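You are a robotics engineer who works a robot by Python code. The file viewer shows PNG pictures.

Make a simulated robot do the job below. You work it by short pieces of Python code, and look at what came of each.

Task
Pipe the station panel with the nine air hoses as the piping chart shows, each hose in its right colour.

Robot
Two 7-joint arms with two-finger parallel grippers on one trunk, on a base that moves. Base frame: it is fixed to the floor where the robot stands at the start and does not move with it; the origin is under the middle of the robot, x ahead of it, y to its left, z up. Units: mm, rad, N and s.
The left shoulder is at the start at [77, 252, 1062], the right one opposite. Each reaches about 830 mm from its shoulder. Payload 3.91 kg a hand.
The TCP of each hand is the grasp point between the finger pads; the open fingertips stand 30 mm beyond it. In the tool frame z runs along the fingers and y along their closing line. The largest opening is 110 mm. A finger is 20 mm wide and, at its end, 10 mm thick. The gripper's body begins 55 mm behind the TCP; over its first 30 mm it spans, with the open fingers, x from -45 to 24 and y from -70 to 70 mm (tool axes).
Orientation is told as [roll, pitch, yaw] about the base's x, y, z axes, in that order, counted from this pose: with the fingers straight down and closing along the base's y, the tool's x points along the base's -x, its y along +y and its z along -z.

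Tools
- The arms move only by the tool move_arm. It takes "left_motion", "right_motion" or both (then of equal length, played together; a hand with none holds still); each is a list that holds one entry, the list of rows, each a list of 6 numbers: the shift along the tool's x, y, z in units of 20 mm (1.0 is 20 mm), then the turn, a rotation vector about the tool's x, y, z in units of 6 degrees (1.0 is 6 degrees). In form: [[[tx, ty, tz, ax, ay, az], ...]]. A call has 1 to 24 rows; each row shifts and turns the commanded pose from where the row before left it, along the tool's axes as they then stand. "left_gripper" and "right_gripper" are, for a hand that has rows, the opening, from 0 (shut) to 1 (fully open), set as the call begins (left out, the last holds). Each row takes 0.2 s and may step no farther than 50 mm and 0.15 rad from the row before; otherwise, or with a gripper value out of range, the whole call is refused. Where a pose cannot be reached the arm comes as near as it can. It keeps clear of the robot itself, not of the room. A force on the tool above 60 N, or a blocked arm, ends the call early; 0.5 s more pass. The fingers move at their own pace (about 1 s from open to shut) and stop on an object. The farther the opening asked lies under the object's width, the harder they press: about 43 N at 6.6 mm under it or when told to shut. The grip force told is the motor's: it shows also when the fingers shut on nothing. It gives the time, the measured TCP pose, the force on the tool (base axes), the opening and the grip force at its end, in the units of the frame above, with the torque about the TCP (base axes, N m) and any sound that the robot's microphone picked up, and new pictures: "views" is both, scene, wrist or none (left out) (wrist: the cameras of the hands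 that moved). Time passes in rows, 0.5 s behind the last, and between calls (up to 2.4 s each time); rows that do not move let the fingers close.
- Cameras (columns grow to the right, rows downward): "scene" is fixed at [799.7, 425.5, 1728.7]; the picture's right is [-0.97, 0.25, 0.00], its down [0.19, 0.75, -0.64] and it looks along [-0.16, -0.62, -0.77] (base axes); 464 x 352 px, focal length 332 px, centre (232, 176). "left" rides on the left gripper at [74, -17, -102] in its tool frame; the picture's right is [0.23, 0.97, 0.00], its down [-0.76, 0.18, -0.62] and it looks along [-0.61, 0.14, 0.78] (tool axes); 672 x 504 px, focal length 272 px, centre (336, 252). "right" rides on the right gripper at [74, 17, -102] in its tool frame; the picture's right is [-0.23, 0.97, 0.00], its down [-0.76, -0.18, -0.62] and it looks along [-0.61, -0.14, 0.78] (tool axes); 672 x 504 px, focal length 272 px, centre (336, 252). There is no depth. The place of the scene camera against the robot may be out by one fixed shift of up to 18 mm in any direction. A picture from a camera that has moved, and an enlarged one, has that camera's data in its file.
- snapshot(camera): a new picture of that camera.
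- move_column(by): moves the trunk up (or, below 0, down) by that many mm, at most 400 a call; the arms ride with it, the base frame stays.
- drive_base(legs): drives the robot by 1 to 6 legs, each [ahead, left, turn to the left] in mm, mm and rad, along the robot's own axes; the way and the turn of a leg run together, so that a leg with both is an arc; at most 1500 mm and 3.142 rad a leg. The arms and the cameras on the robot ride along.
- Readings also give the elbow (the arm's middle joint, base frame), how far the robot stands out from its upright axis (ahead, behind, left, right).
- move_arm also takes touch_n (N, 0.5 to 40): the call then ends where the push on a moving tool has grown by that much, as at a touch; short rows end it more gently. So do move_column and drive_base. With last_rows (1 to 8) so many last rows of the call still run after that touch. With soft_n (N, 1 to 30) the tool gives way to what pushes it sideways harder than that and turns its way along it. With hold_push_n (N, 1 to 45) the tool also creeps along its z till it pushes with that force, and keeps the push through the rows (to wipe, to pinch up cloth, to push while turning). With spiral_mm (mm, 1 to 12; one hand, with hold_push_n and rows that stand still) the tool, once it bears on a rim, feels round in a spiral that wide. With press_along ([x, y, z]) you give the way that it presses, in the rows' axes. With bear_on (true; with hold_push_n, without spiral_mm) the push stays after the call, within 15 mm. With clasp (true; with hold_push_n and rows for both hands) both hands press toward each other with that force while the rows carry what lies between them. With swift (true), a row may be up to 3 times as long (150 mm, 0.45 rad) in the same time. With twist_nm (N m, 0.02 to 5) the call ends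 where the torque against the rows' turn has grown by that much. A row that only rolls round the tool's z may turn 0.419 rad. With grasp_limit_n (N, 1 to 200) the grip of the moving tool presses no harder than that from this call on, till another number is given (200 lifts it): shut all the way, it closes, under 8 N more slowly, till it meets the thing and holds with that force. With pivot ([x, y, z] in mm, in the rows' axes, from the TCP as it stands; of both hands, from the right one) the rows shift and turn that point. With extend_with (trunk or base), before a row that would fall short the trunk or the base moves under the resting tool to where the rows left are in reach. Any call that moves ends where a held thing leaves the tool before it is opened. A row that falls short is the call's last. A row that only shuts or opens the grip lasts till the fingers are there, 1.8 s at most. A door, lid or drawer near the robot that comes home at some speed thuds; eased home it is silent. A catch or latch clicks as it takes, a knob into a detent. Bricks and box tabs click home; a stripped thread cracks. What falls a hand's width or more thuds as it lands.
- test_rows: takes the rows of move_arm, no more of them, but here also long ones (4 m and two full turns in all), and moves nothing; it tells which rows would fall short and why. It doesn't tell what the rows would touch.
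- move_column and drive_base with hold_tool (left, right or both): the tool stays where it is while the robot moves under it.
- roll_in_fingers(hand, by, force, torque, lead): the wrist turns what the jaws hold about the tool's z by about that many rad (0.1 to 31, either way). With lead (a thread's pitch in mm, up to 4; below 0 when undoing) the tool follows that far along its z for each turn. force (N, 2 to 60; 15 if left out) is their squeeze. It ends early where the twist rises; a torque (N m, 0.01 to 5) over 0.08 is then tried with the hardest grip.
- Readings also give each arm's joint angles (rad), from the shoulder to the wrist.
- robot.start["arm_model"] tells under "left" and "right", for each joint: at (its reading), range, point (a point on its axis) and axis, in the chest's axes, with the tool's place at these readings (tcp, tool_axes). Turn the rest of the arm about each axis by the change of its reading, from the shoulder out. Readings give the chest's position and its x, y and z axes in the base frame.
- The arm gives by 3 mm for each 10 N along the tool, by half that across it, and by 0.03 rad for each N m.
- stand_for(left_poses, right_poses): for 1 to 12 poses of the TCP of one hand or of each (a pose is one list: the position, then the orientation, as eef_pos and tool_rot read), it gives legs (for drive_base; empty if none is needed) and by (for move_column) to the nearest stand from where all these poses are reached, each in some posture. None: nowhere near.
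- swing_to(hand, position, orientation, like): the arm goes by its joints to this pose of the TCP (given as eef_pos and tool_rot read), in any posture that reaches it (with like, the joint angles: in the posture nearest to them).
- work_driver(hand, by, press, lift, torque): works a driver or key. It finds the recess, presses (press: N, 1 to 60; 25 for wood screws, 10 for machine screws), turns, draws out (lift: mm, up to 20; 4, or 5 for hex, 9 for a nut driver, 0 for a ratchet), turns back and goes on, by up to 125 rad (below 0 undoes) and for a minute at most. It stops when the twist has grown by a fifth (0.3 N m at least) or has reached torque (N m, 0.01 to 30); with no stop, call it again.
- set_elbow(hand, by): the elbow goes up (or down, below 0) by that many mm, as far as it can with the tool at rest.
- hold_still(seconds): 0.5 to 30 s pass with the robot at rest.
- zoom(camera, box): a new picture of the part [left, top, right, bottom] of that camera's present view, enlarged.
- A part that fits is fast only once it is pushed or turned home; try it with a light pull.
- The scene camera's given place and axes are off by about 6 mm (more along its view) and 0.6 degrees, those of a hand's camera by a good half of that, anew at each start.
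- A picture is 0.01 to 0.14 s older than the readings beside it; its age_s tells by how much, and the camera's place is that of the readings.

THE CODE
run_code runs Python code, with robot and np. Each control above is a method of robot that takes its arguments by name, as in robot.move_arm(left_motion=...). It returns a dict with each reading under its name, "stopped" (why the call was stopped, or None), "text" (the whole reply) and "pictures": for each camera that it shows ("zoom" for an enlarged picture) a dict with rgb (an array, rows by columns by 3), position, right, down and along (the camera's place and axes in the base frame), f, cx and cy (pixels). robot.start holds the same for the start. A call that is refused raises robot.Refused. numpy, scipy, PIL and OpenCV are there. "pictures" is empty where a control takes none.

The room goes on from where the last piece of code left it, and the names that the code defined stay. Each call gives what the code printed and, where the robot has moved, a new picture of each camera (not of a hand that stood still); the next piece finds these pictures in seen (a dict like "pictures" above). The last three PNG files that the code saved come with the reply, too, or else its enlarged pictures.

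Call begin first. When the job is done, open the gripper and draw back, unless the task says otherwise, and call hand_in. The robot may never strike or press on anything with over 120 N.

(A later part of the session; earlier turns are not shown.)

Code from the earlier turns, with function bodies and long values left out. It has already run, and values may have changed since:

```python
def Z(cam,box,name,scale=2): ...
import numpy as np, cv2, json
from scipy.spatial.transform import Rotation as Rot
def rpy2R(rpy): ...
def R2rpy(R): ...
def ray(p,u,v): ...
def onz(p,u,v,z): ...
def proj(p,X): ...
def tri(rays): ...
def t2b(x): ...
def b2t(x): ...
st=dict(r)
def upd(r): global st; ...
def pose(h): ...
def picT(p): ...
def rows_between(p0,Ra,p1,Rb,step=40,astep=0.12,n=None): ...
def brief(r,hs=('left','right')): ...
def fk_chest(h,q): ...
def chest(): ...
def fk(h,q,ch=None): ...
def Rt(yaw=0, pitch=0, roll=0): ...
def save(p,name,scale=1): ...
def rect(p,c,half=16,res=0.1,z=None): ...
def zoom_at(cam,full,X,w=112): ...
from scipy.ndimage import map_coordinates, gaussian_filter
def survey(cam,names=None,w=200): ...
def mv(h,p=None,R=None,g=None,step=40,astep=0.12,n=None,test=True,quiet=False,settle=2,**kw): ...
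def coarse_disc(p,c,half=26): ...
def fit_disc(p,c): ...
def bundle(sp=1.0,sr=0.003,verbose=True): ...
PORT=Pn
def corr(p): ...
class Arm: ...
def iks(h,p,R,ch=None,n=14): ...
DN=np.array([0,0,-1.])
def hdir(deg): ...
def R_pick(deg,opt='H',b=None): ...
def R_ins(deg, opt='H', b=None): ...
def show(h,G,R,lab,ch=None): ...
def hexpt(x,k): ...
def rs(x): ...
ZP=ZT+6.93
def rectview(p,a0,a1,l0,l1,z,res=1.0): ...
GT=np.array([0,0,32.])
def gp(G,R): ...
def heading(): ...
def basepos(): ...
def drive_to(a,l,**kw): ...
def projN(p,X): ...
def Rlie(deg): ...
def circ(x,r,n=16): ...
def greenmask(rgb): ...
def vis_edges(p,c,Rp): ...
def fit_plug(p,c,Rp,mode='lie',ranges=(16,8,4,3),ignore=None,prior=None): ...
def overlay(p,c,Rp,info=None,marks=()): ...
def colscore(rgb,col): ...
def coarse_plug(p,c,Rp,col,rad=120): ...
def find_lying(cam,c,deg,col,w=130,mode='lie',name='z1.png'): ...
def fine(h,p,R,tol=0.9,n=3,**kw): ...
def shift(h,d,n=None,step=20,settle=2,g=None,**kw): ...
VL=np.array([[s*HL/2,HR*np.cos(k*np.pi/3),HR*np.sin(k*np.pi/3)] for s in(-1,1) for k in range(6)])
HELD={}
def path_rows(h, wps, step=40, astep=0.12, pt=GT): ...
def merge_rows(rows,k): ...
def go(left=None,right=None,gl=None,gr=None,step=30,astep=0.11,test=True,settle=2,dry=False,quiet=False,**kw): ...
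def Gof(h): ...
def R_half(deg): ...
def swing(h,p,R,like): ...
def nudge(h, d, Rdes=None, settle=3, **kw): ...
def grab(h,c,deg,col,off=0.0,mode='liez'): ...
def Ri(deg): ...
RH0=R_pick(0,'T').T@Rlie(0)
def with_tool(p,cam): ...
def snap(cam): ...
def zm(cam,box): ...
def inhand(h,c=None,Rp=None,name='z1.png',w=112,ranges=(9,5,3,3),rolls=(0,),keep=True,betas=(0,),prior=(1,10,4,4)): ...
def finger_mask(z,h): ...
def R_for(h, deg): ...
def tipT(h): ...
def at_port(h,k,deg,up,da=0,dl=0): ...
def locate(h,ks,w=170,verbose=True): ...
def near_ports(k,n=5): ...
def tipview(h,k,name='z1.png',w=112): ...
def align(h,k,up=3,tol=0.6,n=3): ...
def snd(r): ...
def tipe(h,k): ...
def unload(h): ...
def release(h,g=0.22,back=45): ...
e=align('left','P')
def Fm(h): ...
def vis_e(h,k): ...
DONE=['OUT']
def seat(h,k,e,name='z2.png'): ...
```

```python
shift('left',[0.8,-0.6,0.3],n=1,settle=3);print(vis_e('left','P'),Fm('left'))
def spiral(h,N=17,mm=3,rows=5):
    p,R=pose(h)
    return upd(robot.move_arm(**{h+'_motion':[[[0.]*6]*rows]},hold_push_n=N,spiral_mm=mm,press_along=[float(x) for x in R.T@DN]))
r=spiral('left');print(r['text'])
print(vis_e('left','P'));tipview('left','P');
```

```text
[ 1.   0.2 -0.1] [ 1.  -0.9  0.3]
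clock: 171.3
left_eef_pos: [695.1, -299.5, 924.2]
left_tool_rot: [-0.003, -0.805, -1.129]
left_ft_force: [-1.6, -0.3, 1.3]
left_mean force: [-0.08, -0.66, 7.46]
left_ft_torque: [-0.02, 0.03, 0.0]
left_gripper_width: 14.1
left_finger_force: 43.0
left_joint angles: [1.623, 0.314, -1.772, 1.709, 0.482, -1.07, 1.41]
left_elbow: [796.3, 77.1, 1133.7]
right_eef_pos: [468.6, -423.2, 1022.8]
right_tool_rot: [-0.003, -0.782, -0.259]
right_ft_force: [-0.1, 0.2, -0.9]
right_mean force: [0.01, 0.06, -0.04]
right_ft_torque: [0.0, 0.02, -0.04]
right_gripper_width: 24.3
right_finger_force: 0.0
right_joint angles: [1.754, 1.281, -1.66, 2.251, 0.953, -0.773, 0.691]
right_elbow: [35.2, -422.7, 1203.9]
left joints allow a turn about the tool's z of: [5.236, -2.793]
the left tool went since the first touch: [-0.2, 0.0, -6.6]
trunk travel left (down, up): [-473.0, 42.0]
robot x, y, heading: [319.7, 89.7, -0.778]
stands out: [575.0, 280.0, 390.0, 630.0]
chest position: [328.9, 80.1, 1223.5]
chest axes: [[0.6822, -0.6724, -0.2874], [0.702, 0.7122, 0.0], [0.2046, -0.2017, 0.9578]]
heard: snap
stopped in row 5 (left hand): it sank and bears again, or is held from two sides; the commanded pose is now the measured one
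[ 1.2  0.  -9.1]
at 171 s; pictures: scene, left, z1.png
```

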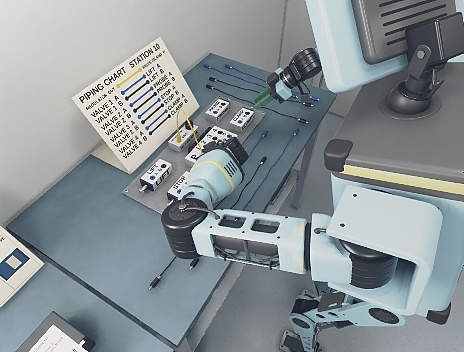

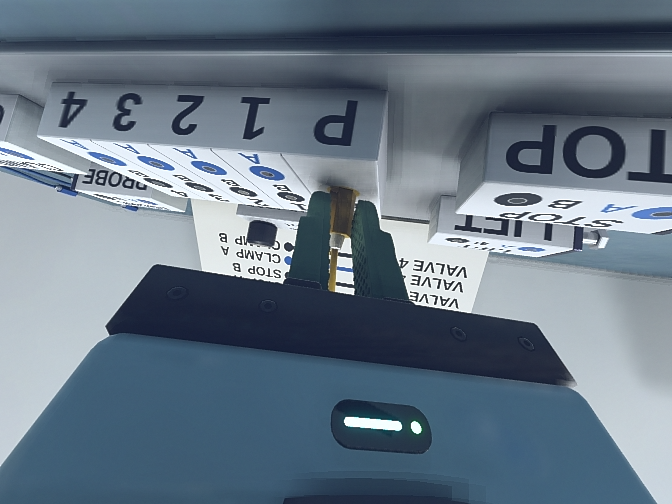

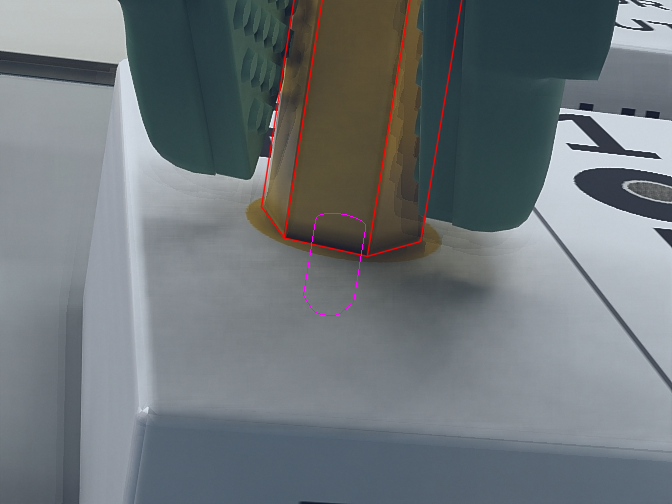

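```python
def pulltest(h,k,name='z2.png'):
    shift(h,[0,0,0],n=3,settle=0)
    for i in range(9):
        if Fm(h)[2]<-3: break
        r=shift(h,[0,0,1.3 if Fm(h)[2]<4 else 3],n=1,settle=4)
        if snd(r): print('  ',snd(r))
    e2=vis_e(h,k);print('pulled',e2,Fm(h));tipview(h,k,name)
    if Fm(h)[2]>-3 or e2[2]>-7.5: raise RuntimeError('pull test failed')
    DONE.append(k)
def seat(h,k,e,name='z2.png'):
    r=shift(h,[0,0,-e[2]-4],n=7,settle=0,touch_n=3)
    r=spiral(h);heard=any('snap' in s for s in snd(r));print([l for l in r['text'].split('\n') if 'went since' in l],snd(r),str(r['stopped'])[:70])
    e=vis_e(h,k);print('pushed',e)
    if not heard: tipview(h,k,name);raise RuntimeError('no snap')
    pulltest(h,k,name)
pulltest('left','P')
release('left')
go(left=[([630,360,990],Ri(-20))],step=20)
save(zm('scene',[130,70,270,200]),'z3.png',2)
```

```text
pulled [ 1.2  0.  -9.1] [-2.4 -2.1 -4.3]
unloaded [-1.2  0.9  1. ]
opened 24.3 [ 0.8 -0.8  0.3]
back [696.8 281.1 933.3] [-0.6  0.4 -0.3] None []
left G [630.2 358.8 990.8] err [ 0.2 -1.2  0.8] 0.4deg F [-0.4  0.1  0.5] w 24.3 q [1.76, 0.65, -1.72, 2.29, 0.58, -1.3, 1.45]
at 182 s; pictures: scene, left, z2.png, z3.png
```

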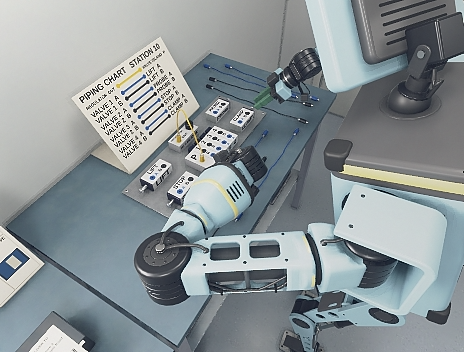

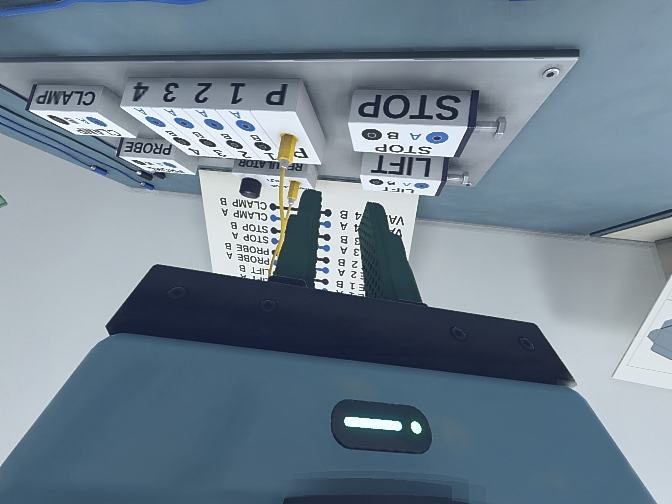

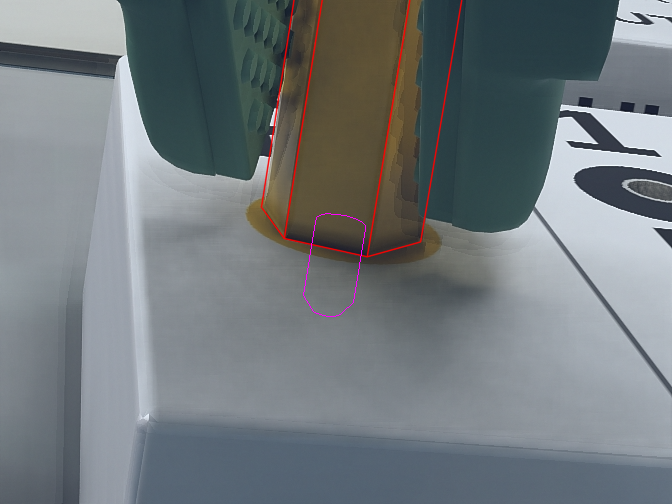

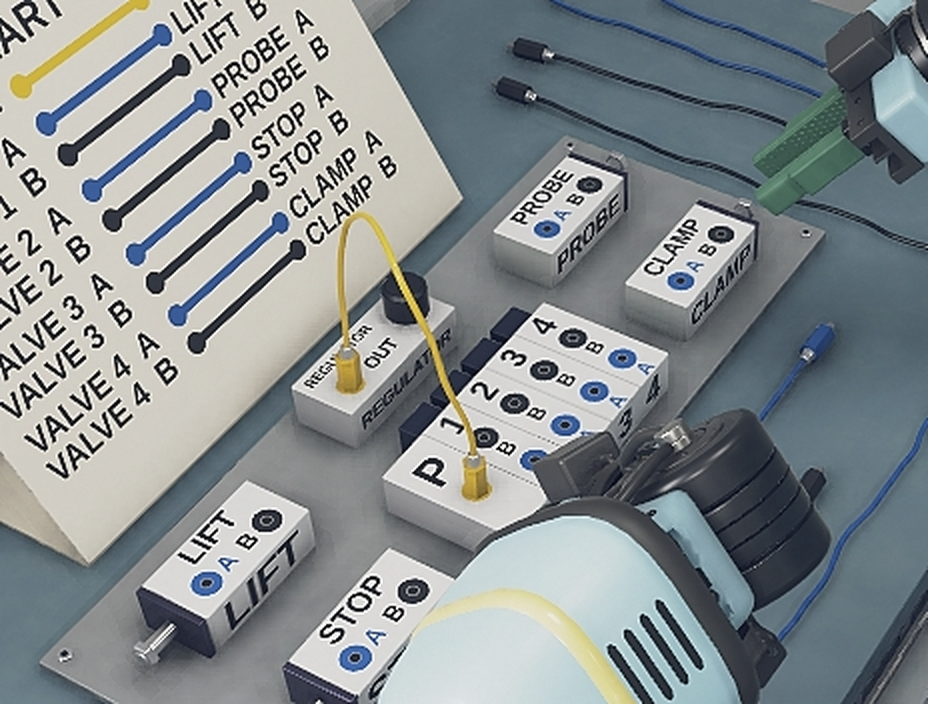

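```python
SG={'left':1,'right':-1}
def grab(h,c,deg,col,off=0.0,mode='liez',name='z1.png'):
    c=np.array([c[0],c[1],ZP]);R=R_pick(deg,'T');side=np.cross(-DN,hdir(deg))
    go(**{h:[(c+2.3*hdir(deg)+off*side+[0,0,11],R)]},step=12,quiet=True)
    for i in range(4):
        c,deg,z=find_lying(h,c,deg,col,mode=mode,name=None);R=R_pick(deg,'T');tp,tR=z['tool']
        im1=overlay(z,c,Rlie(deg))
        if abs(c[2]-ZP)>3.5: save(im1,name);raise RuntimeError('bad fit')
        d=c+2.3*hdir(deg)+off*side-(tp+tR@GT);d[2]=0
        print('  offset',d)
        if abs(d@side)<0.9 and abs(d@hdir(deg))<1.3: break
        nudge(h,d*0.85,R)
    r=shift(h,[0,0,-16],n=16,settle=0,touch_n=3)
    p,R1=pose(h);cz=(p+R1@[-10,0,30])[2];print('corner z %.1f'%cz,'F',b2t(st[h+'_ft_force']),str(r['stopped'])[:60])
    if not r['stopped'] or cz>852.3: save(im1,name);raise RuntimeError('no table touch where expected')
    shift(h,[0,0,0.7],n=1,settle=0)
    r=shift(h,[0,0,0],n=3,g=0.0);print('width',st[h+'_gripper_width'],'grip',st[h+'_finger_force'],'F',b2t(st[h+'_ft_force']))
    im2=inhand(h,np.array([-1.5,0,30.]),RH0,name=None,rolls=(0,15,-15,30) if st[h+'_gripper_width']<13.6 else (0,),prior=(1,1,.3,1))
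    save(np.hstack([im1,im2]),name)
def look_at(h,c,deg,col,g=0.22,via=True,name='z1.png'):
    c=np.array([c[0],c[1],ZP]);R=R_pick(deg,'T');side=np.cross(-DN,hdir(deg))
    w=[(c-10*hdir(deg)+[0,0,110],R_half(deg))] if via else []
    go(**{h:w+[(c-15*hdir(deg)+[0,0,32],R)],'g'+h[0]:g},step=25,quiet=True)
    return find_lying(h,c,deg,col,mode='liez',name=name)[:2]
def stow(a=380):
    b=basepos()
    go(left=[([b[0]+a,b[1]+215,990],R_half(90))],right=[([b[0]+a,b[1]-215,990],R_half(-90))],step=25,quiet=True)
stow()
drive_to(150,455)
c,deg=look_at('left',[612.2,673.7],90,'k')
```

```text
base [145.5 453.6] 0.002 stop None
plug [ 743.8 9733.4 1038.5] deg 141.2 {'n': 0, 'rms': 99}
at 191 s; pictures: scene, right, left, z1.png
```

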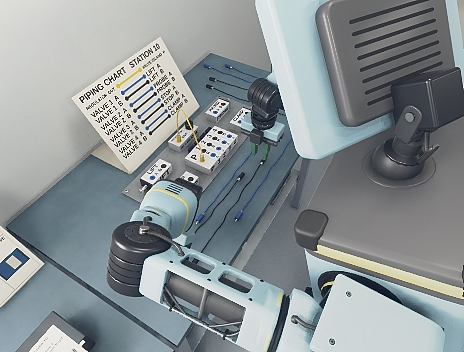

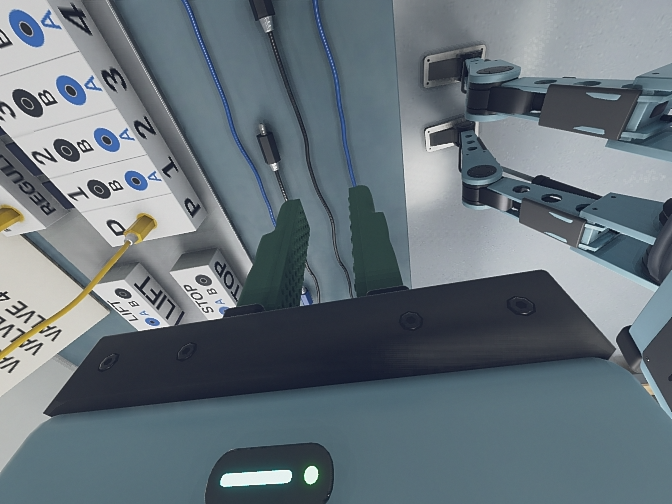

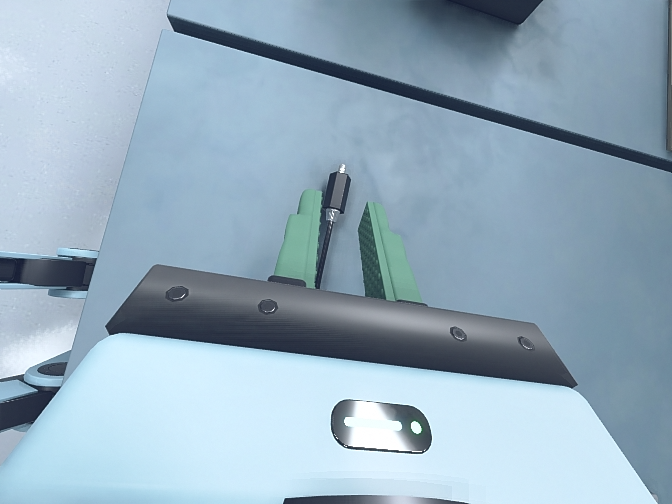

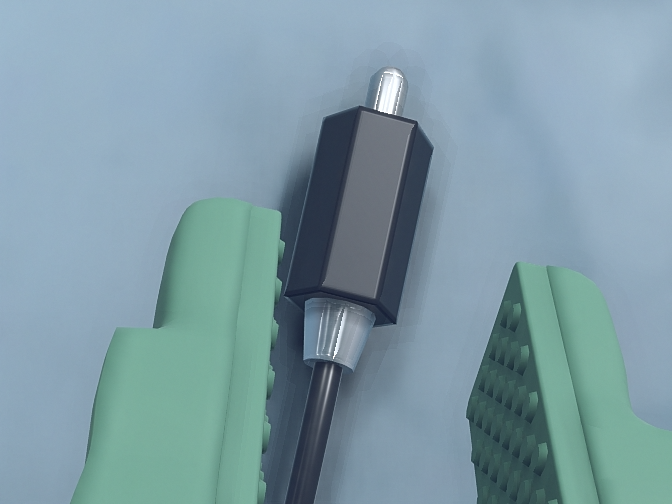

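```python
def colscore(rgb,col):
    g=gaussian_filter(rgb.astype(float),(1,1,0));R_,G_,B_=g[...,0],g[...,1],g[...,2]
    if col=='y': return ((R_+G_)/2-B_>25)
    if col=='b': return (B_-R_>0.3*B_)&(B_>G_*1.3)&(B_>60)
    return (G_-R_<0.06*G_+3)&(g.max(2)<165)
def find_lying(cam,c,deg,col,w=130,mode='lie',name='z1.png',dd=(0,-5,5)):
    full=corr(snap(cam));z=corr(zoom_at(cam,full,c,w));best=None;c=np.array([c[0],c[1],ZP])
    for d in dd:
        Rp=Rlie(deg+d);c1=onz(z,*coarse_plug(z,c,Rp,col,200),ZP)
        c1,Rp,info=fit_plug(z,c1,Rp,'lie',ranges=(12,7,4),prior=(1,10,10,10))
        c1,Rp,info=fit_plug(z,c1,Rp,mode,ranges=(5,3,3),prior=(1,10,10,10))
        sc=info['n']*info.get('inl',0)
        if best is None or sc>best[0]: best=(sc,c1,Rp,info)
    _,c,Rp,info=best
    deg=(np.degrees(np.arctan2(Rp[1,0],Rp[0,0]))-deg+180)%360-180+deg;print('plug',c,'deg %.1f'%deg,{k:round(v,2) for k,v in info.items() if k!='pts'})
    if name or best[0]<35: save(overlay(z,c,Rp,info),name or 'zbad.png')
    if best[0]<35: raise RuntimeError('poor fit')
    return c,deg,z
c,deg,z=find_lying('left',[612.2,673.7,ZP],90,'k',mode='liez')
```

```text
plug [597.8 662.3 856.7] deg 90.0 {'n': 0, 'rms': 99}
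Traceback (most recent call last):
  File "code46", line 20, in <module>
    c,deg,z=find_lying('left',[612.2,673.7,ZP],90,'k',mode='liez')
            ~~~~~~~~~~^^^^^^^^^^^^^^^^^^^^^^^^^^^^^^^^^^^^^^^^^^^^
  File "code46", line 18, in find_lying
    if best[0]<35: raise RuntimeError('poor fit')
                   ^^^^^^^^^^^^^^^^^^^^^^^^^^^^^^
RuntimeError: poor fit
at 191 s; pictures: z1.png
```

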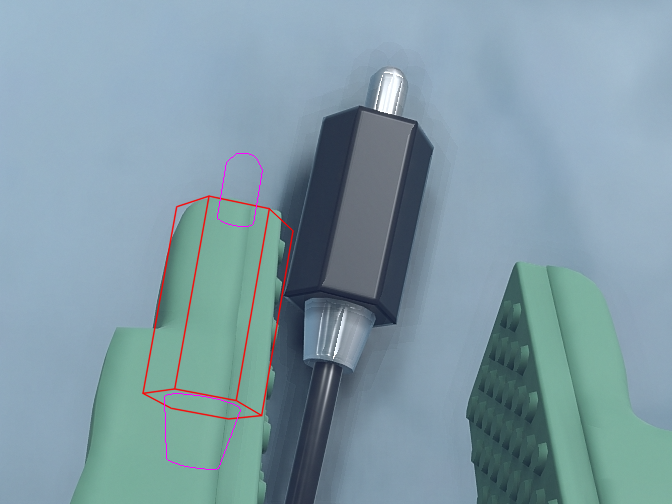

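```python
full=corr(snap('left'));z=corr(zoom_at('left',full,[612.2,673.7,ZP],130))
for uv in[(370,200),(320,220),(410,230),(500,100),(220,300),(500,400)]: print(uv,z['rgb'][uv[1],uv[0]])
save(np.hstack([colscore(z['rgb'],'k'),greenmask(z['rgb'])]).astype(np.uint8)*255,'z1.png')
print(coarse_plug(z,np.array([612.2,673.7,ZP]),Rlie(90),'k',200))
```

```text
(370, 200) [103 108 118]
(320, 220) [39 49 67]
(410, 230) [48 60 77]
(500, 100) [130 157 176]
(220, 300) [120 170 153]
(500, 400) [31 50 57]
[219.  310.9]
at 191 s; pictures: z1.png
```

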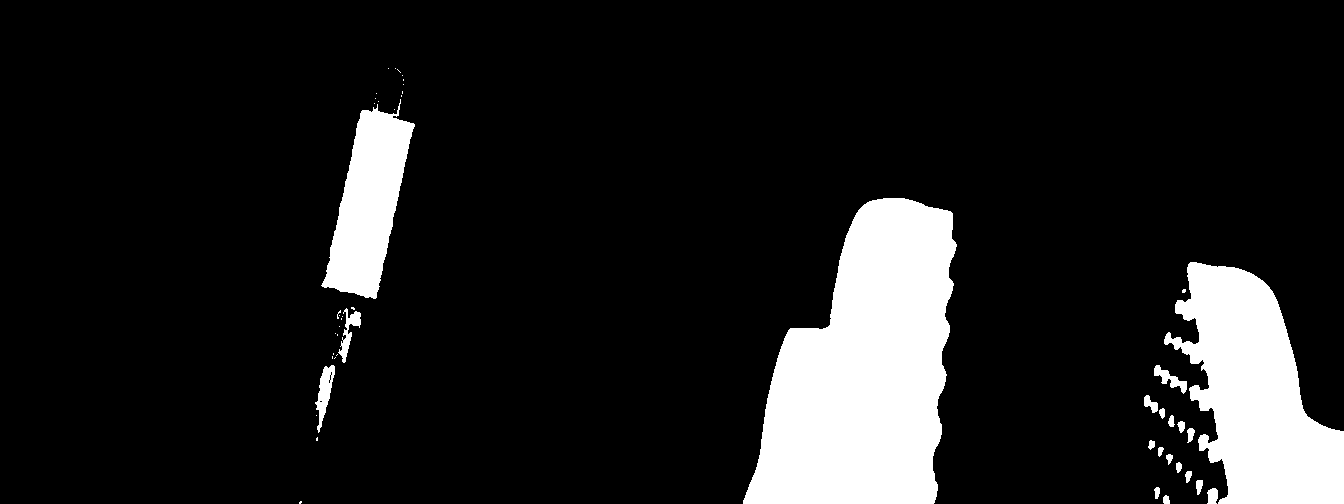

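```python
def fingers_full(z):
    h=z['cam'];tp,tR=z['tool'];w=st[h+'_gripper_width'];m=np.zeros(z['rgb'].shape[:2],np.uint8)
    for sn in(-1,1):
        box=np.array([[x,sn*y,zz] for x in(-10,10) for y in(w/2,w/2+11) for zz in(-40,30)])
        cv2.fillConvexPoly(m,cv2.convexHull(projN(z,box@tR.T+tp).astype(np.int32)),1)
    return m>0
def colscore(rgb,col):
    g=gaussian_filter(rgb.astype(float),(1,1,0));R_,G_,B_=g[...,0],g[...,1],g[...,2]
    if col=='y': return ((R_+G_)/2-B_>25)
    if col=='b': return (B_-R_>0.3*B_)&(B_>G_*1.3)&(B_>60)
    ref=np.median(G_[:150])
    return ((G_-R_<0.06*G_+3)&(G_<ref*0.9))|(G_<0.52*ref)
def coarse_plug(p,c,Rp,col,rad=120):
    m=colscore(p['rgb'],col).astype(np.float32)*2-1
    m[greenmask(p['rgb'])|fingers_full(p)]=-0.5
    hull=cv2.convexHull(projN(p,VL@Rp.T+c).astype(np.int32));x,y,w,h=cv2.boundingRect(hull)
    T=np.zeros((h+20,w+20),np.uint8);cv2.fillConvexPoly(T,hull-[x-10,y-10],1);T=T.astype(np.float32)*2-cv2.dilate(T,np.ones((15,15),np.uint8))
    pad=700;mp=np.pad(m,pad,constant_values=-0.5);sub=mp[pad+y-10-rad:pad+y+h+10+rad,pad+x-10-rad:pad+x+w+10+rad]
    sc=cv2.matchTemplate(sub,T,cv2.TM_CCORR);j,i=np.unravel_index(sc.argmax(),sc.shape)
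    return proj(p,c)+[i-rad,j-rad]
c,deg,z=find_lying('left',[612.2,673.7,ZP],90,'k',mode='liez')
```

```text
plug [615.4 681.  851.6] deg 87.3 {'n': 96, 'rms': 0.45, 'inl': 0.55}
at 191 s; pictures: z1.png
```

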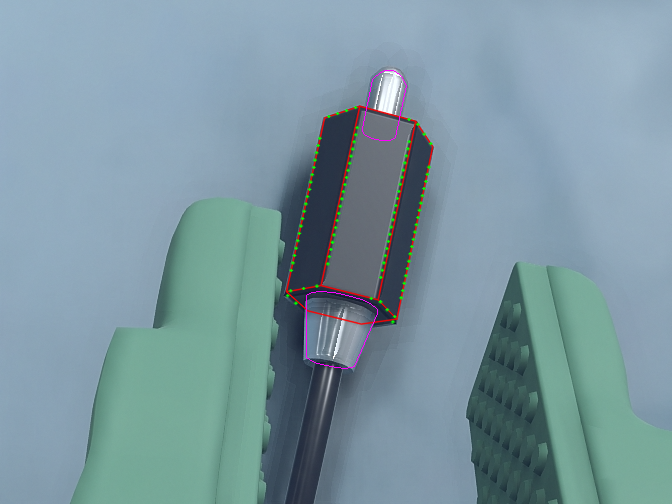

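```python
_vis0=vis_edges
CREASE=[True]
def vis_edges(p,c,Rp):
    ed,fv=_vis0(p,c,Rp)
    return ([e for e in ed if e[2]] if not CREASE[0] else ed),fv
_fp0=fit_plug
def fit_plug(*a,crease=False,**k):
    CREASE[0]=crease
    try: return _fp0(*a,**k)
    finally: CREASE[0]=True
def find_lying(cam,c,deg,col,w=130,mode='lie',name='z1.png',dd=(0,-5,5)):
    full=corr(snap(cam));z=corr(zoom_at(cam,full,c,w));best=None;c=np.array([c[0],c[1],ZP])
    for d in dd:
        Rp=Rlie(deg+d);c1=onz(z,*coarse_plug(z,c,Rp,col,200),ZP)
        c1,Rp,info=fit_plug(z,c1,Rp,'lie',ranges=(12,7,4),prior=(1,10,10,10),crease=True)
        c1,Rp,info=fit_plug(z,c1,Rp,mode,ranges=(5,3,3),prior=(1,10,10,10))
        sc=info['n']*info.get('inl',0)
        if best is None or sc>best[0]: best=(sc,c1,Rp,info)
    _,c,Rp,info=best
    deg=(np.degrees(np.arctan2(Rp[1,0],Rp[0,0]))-deg+180)%360-180+deg;print('plug',c,'deg %.1f'%deg,{k:round(v,2) for k,v in info.items() if k!='pts'})
    if name or best[0]<20: save(overlay(z,c,Rp,info),name or 'zbad.png')
    if best[0]<20: raise RuntimeError('poor fit')
    return c,deg,z
c,deg,z=find_lying('left',[615,680,ZP],88,'k',mode='liez',name=None)
grab('left',c,deg,'k')
```

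```text
plug [615.4 680.8 852. ] deg 87.3 {'n': 49, 'rms': 0.23, 'inl': 0.94}
plug [613.3 679.5 854.4] deg 87.0 {'n': 32, 'rms': 0.05, 'inl': 1.0}
  offset [-3.5 -3.1  0. ]
plug [614.5 680.  851.2] deg 87.1 {'n': 57, 'rms': 0.14, 'inl': 1.0}
Traceback (most recent call last):
  File "code49", line 26, in <module>
    grab('left',c,deg,'k')
    ~~~~^^^^^^^^^^^^^^^^^^
  File "code45", line 9, in grab
    if abs(c[2]-ZP)>3.5: save(im1,name);raise RuntimeError('bad fit')
                                        ^^^^^^^^^^^^^^^^^^^^^^^^^^^^^
RuntimeError: bad fit
at 193 s; pictures: scene, left, z1.png
```

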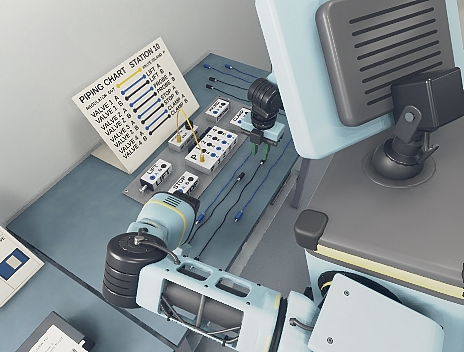

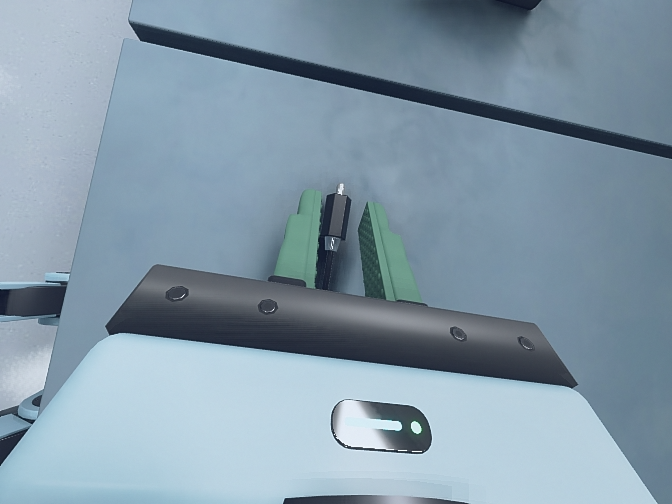

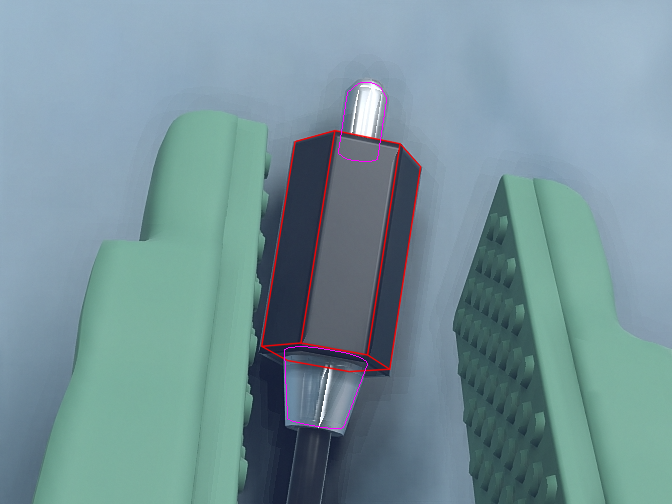

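```python
UOFF={'left':1.2,'right':0.2}
def inhand(h,name='z1.png',w=112,keep=True,rolls=(0,),s0=(-2.3,)):
    full=corr(snap(h));tp,tR=full['tool']
    z=corr(zoom_at(h,full,tp+tR@[1,0,32],w));tp,tR=z['tool'];m=finger_mask(z,h)
    Rv=R_pick(0,'T');Q=Rv@tR.T;pv=np.array([0,0,-UOFF[h]])-Rv@GT
    v=dict(z);v['position']=pv+Q@(z['position']-tp)
    for k in('right','down','along'): v[k]=Q@z[k]
    best=None
    for ro in rolls:
      for s in s0:
        Rp=Rot.from_euler('x',ro,degrees=True).as_matrix()
        o=fit_plug(v,np.array([s,0,0.]),Rp,'lie',ranges=(14,8,5,3),prior=(0.5,1,1,0.25),ignore=m,crease=True)
        sc=o[2]['n']*o[2].get('inl',0)
        if best is None or sc>best[0]: best=(sc,o,ro)
    c,Rp,info=best[1];H=(Rv.T@(c-pv),Rv.T@Rp)
    if keep: HELD[h]=H
    print(h,'held along/side',c[:2],'yaw %.1f'%np.degrees(np.arctan2(Rp[1,0],Rp[0,0])),'roll',best[2],{k:round(x,2) for k,x in info.items() if k!='pts'})
    im=overlay(v,c,Rp,info)
    if name: save(im,name)
    return im
def grab(h,c,deg,col,off=0.0,name='z1.png'):
    c=np.array([c[0],c[1],ZP]);R=R_pick(deg,'T');side=np.cross(-DN,hdir(deg))
    go(**{h:[(c+2.3*hdir(deg)+off*side+[0,0,11],R)]},step=12,quiet=True)
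    for i in range(4):
        c,deg,z=find_lying(h,c,deg,col,mode='lie',name=None,dd=(0,));R=R_pick(deg,'T');tp,tR=z['tool']
        im1=overlay(z,c,Rlie(deg))
        d=c+2.3*hdir(deg)+off*side-(tp+tR@GT);d[2]=0
        print('  offset',d)
        if np.linalg.norm(d)>9: save(im1,name);raise RuntimeError('large offset')
        if abs(d@side)<1.0 and abs(d@hdir(deg))<1.3: break
        nudge(h,d*0.8,R)
    r=shift(h,[0,0,-16],n=16,settle=0,touch_n=3)
    p,R1=pose(h);cz=(p+R1@[-10,0,30])[2];print('corner z %.1f'%cz,'F',b2t(st[h+'_ft_force']),str(r['stopped'])[:60])
    if not r['stopped'] or cz>852.3: save(im1,name);raise RuntimeError('no table touch where expected')
    shift(h,[0,0,0.7],n=1,settle=0)
    r=shift(h,[0,0,0],n=3,g=0.0);print('width',st[h+'_gripper_width'],'grip',st[h+'_finger_force'],'F',b2t(st[h+'_ft_force']))
    im2=inhand(h,name=None,rolls=(0,15,-15,30) if st[h+'_gripper_width']<13.6 else (0,),s0=(-1,-2.5,-4))
    save(np.hstack([im1,im2]),name)
def look_at(h,c,deg,col,g=0.22,via=True,name='z1.png'):
    c=np.array([c[0],c[1],ZP]);R=R_pick(deg,'T');side=np.cross(-DN,hdir(deg))
    w=[(c-10*hdir(deg)+[0,0,110],R_half(deg))] if via else []
    go(**{h:w+[(c-15*hdir(deg)+[0,0,32],R)],'g'+h[0]:g},step=25,quiet=True)
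    return find_lying(h,c,deg,col,mode='lie',name=name)[:2]
c,deg,z=find_lying('left',[614,679,ZP],87,'k',name=None)
grab('left',c,deg,'k')
```

```text
plug [613.7 678.1 856.7] deg 87.3 {'n': 57, 'rms': 0.52, 'inl': 0.93}
plug [613.8 678.5 856.7] deg 86.9 {'n': 45, 'rms': 0.53, 'inl': 0.89}
  offset [-1.2  0.2  0. ]
plug [614.7 678.6 856.7] deg 87.3 {'n': 56, 'rms': 0.5, 'inl': 0.93}
  offset [-0.3  0.6  0. ]
corner z 850.0 F [-0.4 -0.2 -0.2] stopped in row 14 (left hand): the force on the tool changed
width 14.4 grip 43.0 F [0.4 0.1 0.8]
left held along/side [-2.6 -0.1] yaw 0.0 roll 0 {'n': 77, 'rms': 1.05, 'inl': 0.61}
at 200 s; pictures: scene, left, z1.png
```

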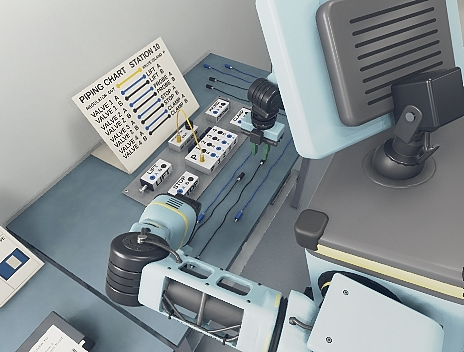

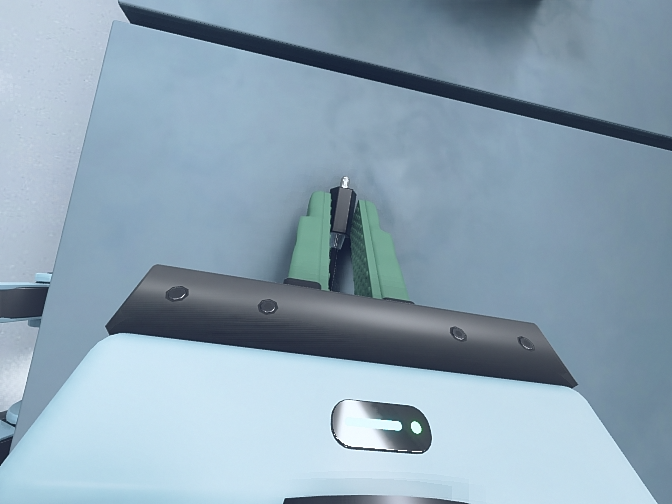

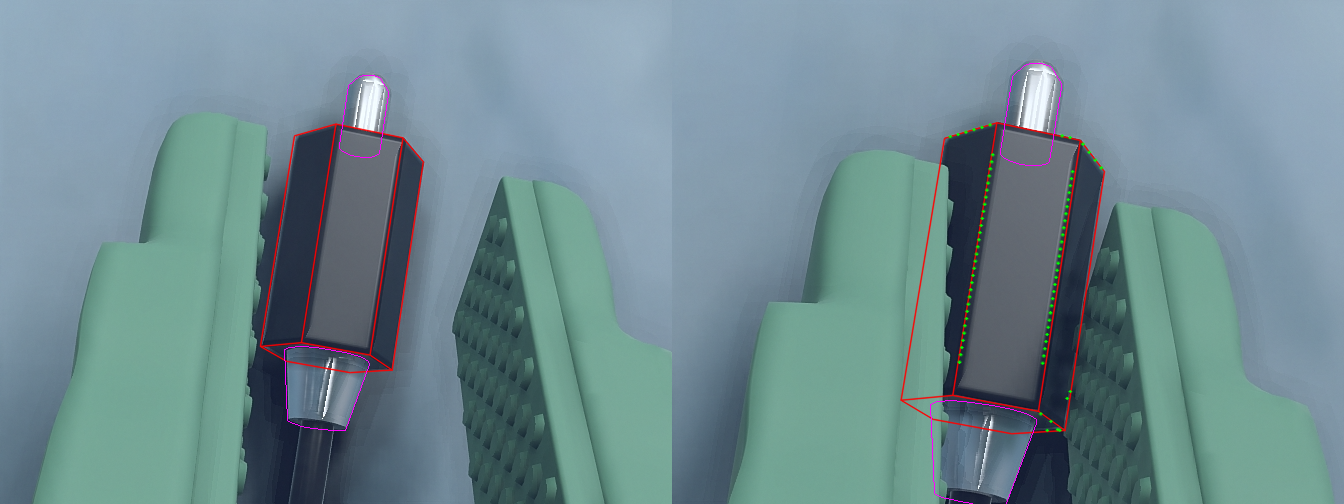

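```python
def make_room(h,deg):
    g=Gof(h);u=hdir(deg)
    go(**{h:[(g-2*u+[0,0,11],R_pick(deg,'T')),(g-15*u+[0,0,26],R_half(deg))]},step=10,astep=0.08,quiet=True)
make_room('left',deg);degL=deg
c,deg=look_at('right',[592.5,239],-90,'k',name='z2.png')
grab('right',c,deg,'k');degR=deg
```

```text
plug [590.8 242.7 856.7] deg -92.8 {'n': 37, 'rms': 0.4, 'inl': 0.84}
plug [591.1 240.3 856.7] deg -93.0 {'n': 62, 'rms': 0.56, 'inl': 0.95}
  offset [ 0.7 -2.3  0. ]
plug [590.8 240.7 856.7] deg -93.4 {'n': 60, 'rms': 0.33, 'inl': 0.8}
  offset [ 1.  -0.6  0. ]
plug [590.7 241.3 856.7] deg -93.2 {'n': 59, 'rms': 0.26, 'inl': 0.76}
  offset [-0.4 -0.1  0. ]
corner z 850.8 F [0.4 0.5 1.3] stopped in row 14 (right hand): the force on the tool change
width 14.4 grip 43.5 F [0.  0.4 0.5]
right held along/side [-1.8 -0.1] yaw -3.2 roll 0 {'n': 86, 'rms': 1.01, 'inl': 0.69}
at 214 s; pictures: scene, right, left, z2.png, z1.png
```

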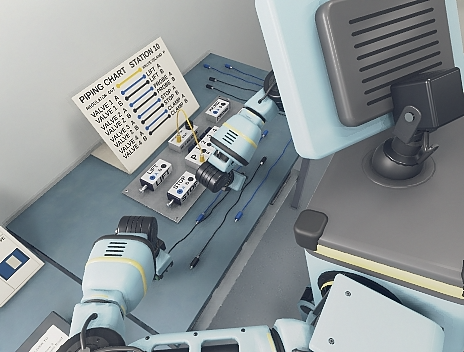

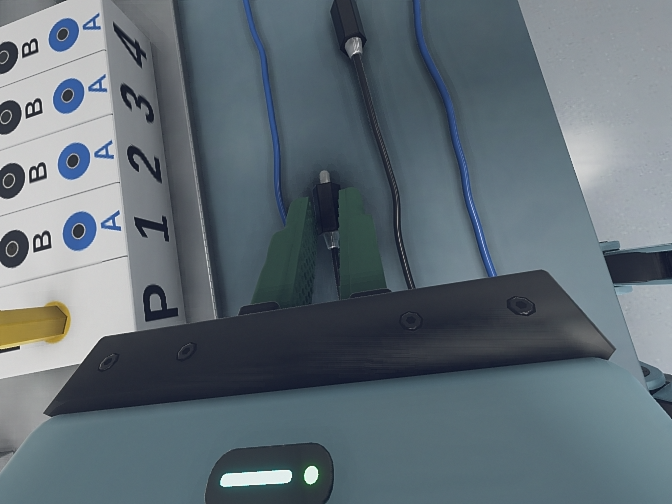

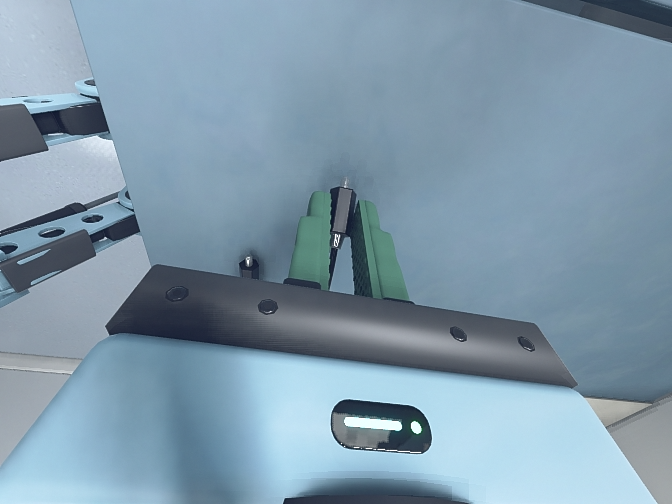

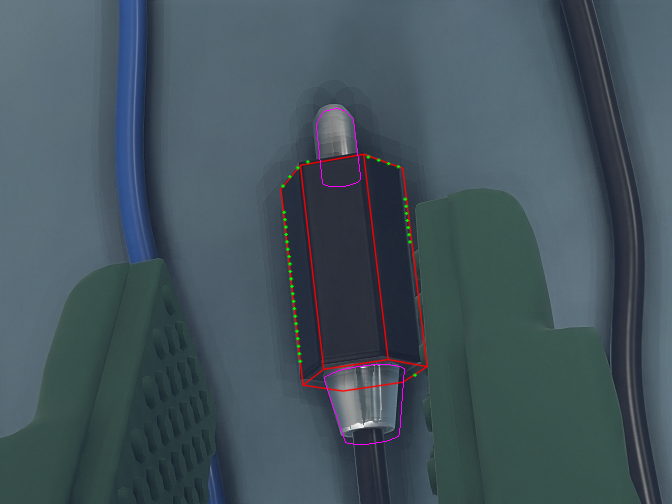

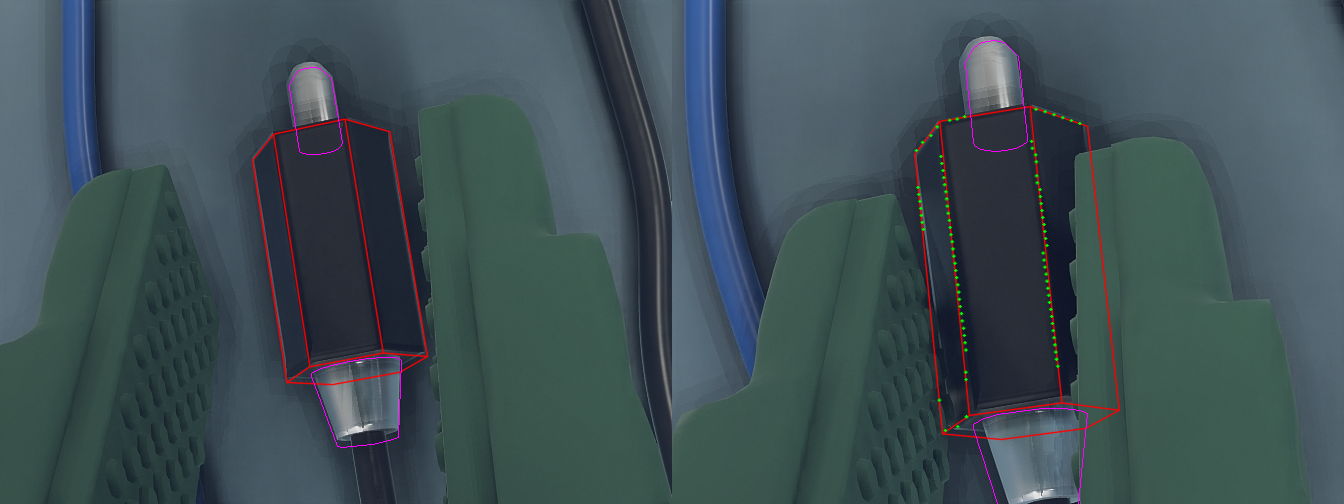

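```python
def lift_both(degL,degR,a=630,sep=250,z=980,hl=-25,hr=25):
    gl,gr=Gof('left'),Gof('right');m=basepos()[1];am=min((gl[0]+gr[0])/2+10,580)
    go(right=[(gr+[0,3,14],R_pick(degR,'T'))],step=8,quiet=True)
    go(left=[([am,m+175,935],R_half(90))],right=[([am,m-175,935],R_half(-90))],step=15,astep=0.08,quiet=True)
    go(left=[([a,m+sep/2,z],Ri(hl))],right=[([a,m-sep/2,z],Ri(hr))],step=15,astep=0.08)
def recheck(name='z3.png'):
    ims=[]
    for h in('left','right'):
        if st[h+'_gripper_width']>20: continue
        ims.append(inhand(h,name=None,s0=(float((R_pick(0,'T')@(HELD[h][0]-GT))[0]),),keep=False)[::-1,::-1]);ims.append(tipview(h,None,None))
    save(np.vstack([np.hstack(ims[i:i+2]) for i in range(0,len(ims),2)]),name)
lift_both(degL,degR)
drive_to(160,290)
recheck()
```

```text
left G [630.5 578.5 980.2] err [ 0.5 -0.3  0.2] 0.6deg F [ 0.6 -1.4 -0.3] w 14.4 q [1.71, 0.87, -1.71, 2.28, 0.59, -1.07, 1.23]
right G [629.5 329.6 978.7] err [-0.5  0.8 -1.3] 0.5deg F [-0.4 -0.1 -1. ] w 14.4 q [1.61, 0.88, -1.6, 2.29, 0.6, -1.13, 1.17]
base [169.  287.4] 0.007 stop None
left held along/side [-2.5 -0.4] yaw 0.1 roll 0 {'n': 73, 'rms': 0.72, 'inl': 0.59}
right held along/side [-1.6 -0.2] yaw -3.3 roll 0 {'n': 83, 'rms': 0.89, 'inl': 0.61}
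at 224 s; pictures: scene, right, left, z3.png
```

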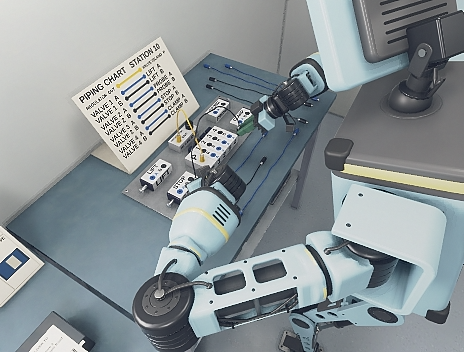

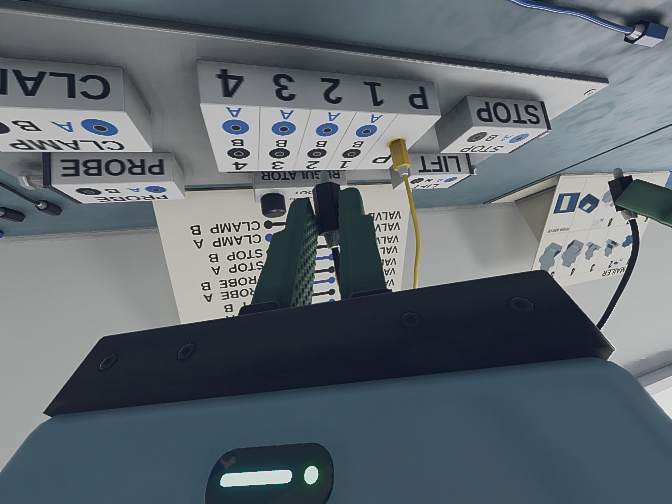

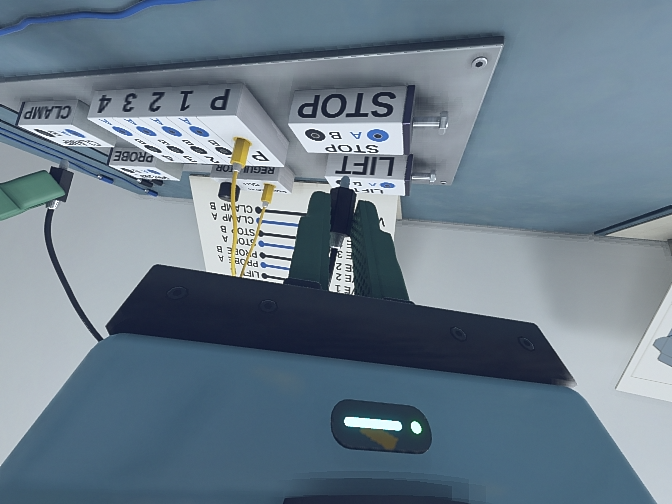

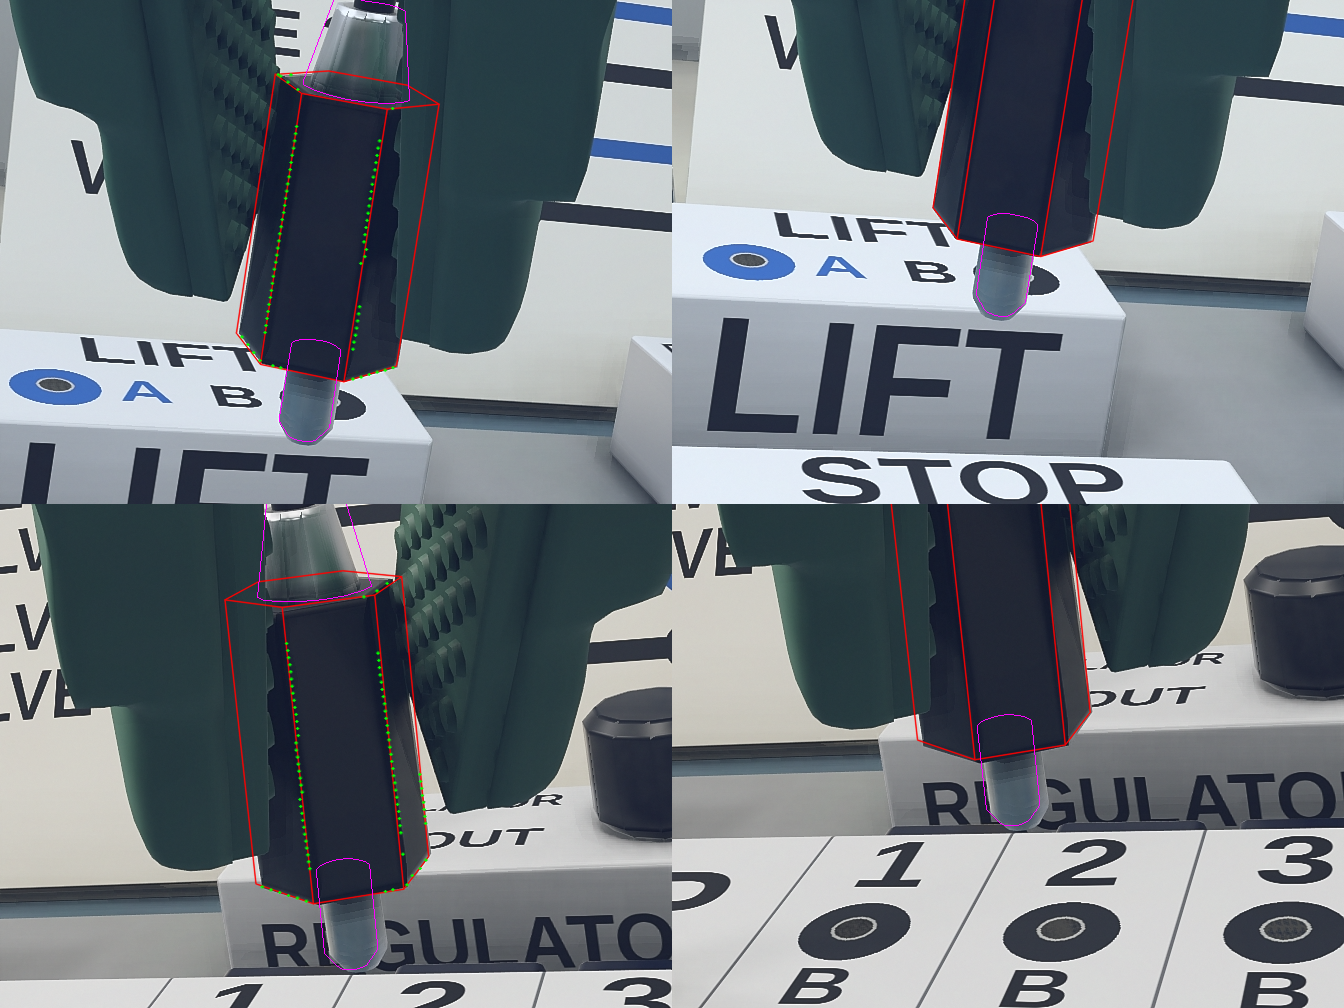

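```python
def set_held(h,s,side=0.0,yaw=0.0,up=None):
    Rv=R_pick(0,'T');HELD[h]=(GT+Rv.T@np.array([s,side,UOFF[h] if up is None else up]),Rv.T@Rlie(yaw))
set_held('right',-1.5,0.0,-0.8);set_held('left',-2.5,-0.2)
BIAS={'left':0.8,'right':0.0}
def align(h,k,up=3,tol=0.7,n=3):
    for i in range(n):
        tp,tR,f=locate(h,[j for j in near_ports(k,9) if j not in DONE][:6],verbose=False);e=tp+tR@tipT(h)-PORT[k];u=tR@HELD[h][1][:,0]
        fw=tR[:,2]*[1,1,0];e=e-BIAS[h]*fw/np.linalg.norm(fw)
        print('tip-port',e,'lean',np.degrees(u[:2]))
        if (np.linalg.norm(e[:2])<tol and abs(e[2]-up)<2) or i==n-1: break
        shift(h,(np.array([0,0,up])-e)*(1 if i==0 else 0.7),step=8,settle=3)
    return e
go(left=[([800,385,975],Ri(-25)),at_port('left','LIFTB',-25,18)],right=[([690,170,980],Ri(25)),([725,160,965],Ri(25))],step=14)
e=align('left','LIFTB')
save(np.hstack([tipview('left',None,None),tipview('right',None,None)]),'z1.png')
save(zm('scene',[130,70,270,200]),'z3.png',2)
```

```text
left G [823.4 355.  930.2] err [-2.2 -0.6  0.7] 0.2deg F [ 0.4 -0.2  0.4] w 14.4 q [1.66, 0.45, -1.7, 1.45, 0.81, -0.75, 0.92]
right G [725.4 157.7 964. ] err [ 0.4 -2.3 -1. ] 0.3deg F [ 0.1 -0.4  0.1] w 14.4 q [1.62, 0.81, -1.6, 1.99, 0.69, -0.94, 1.02]
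tip-port [-1.1 -0.8 18.6] lean [-0.1 -0.1]
tip-port [0.3 0.8 2.9] lean [-0.2 -0. ]
tip-port [ 0.9 -0.1  3.8] lean [-0.1 -0.1]
at 230 s; pictures: scene, right, left, z1.png, z3.png
```

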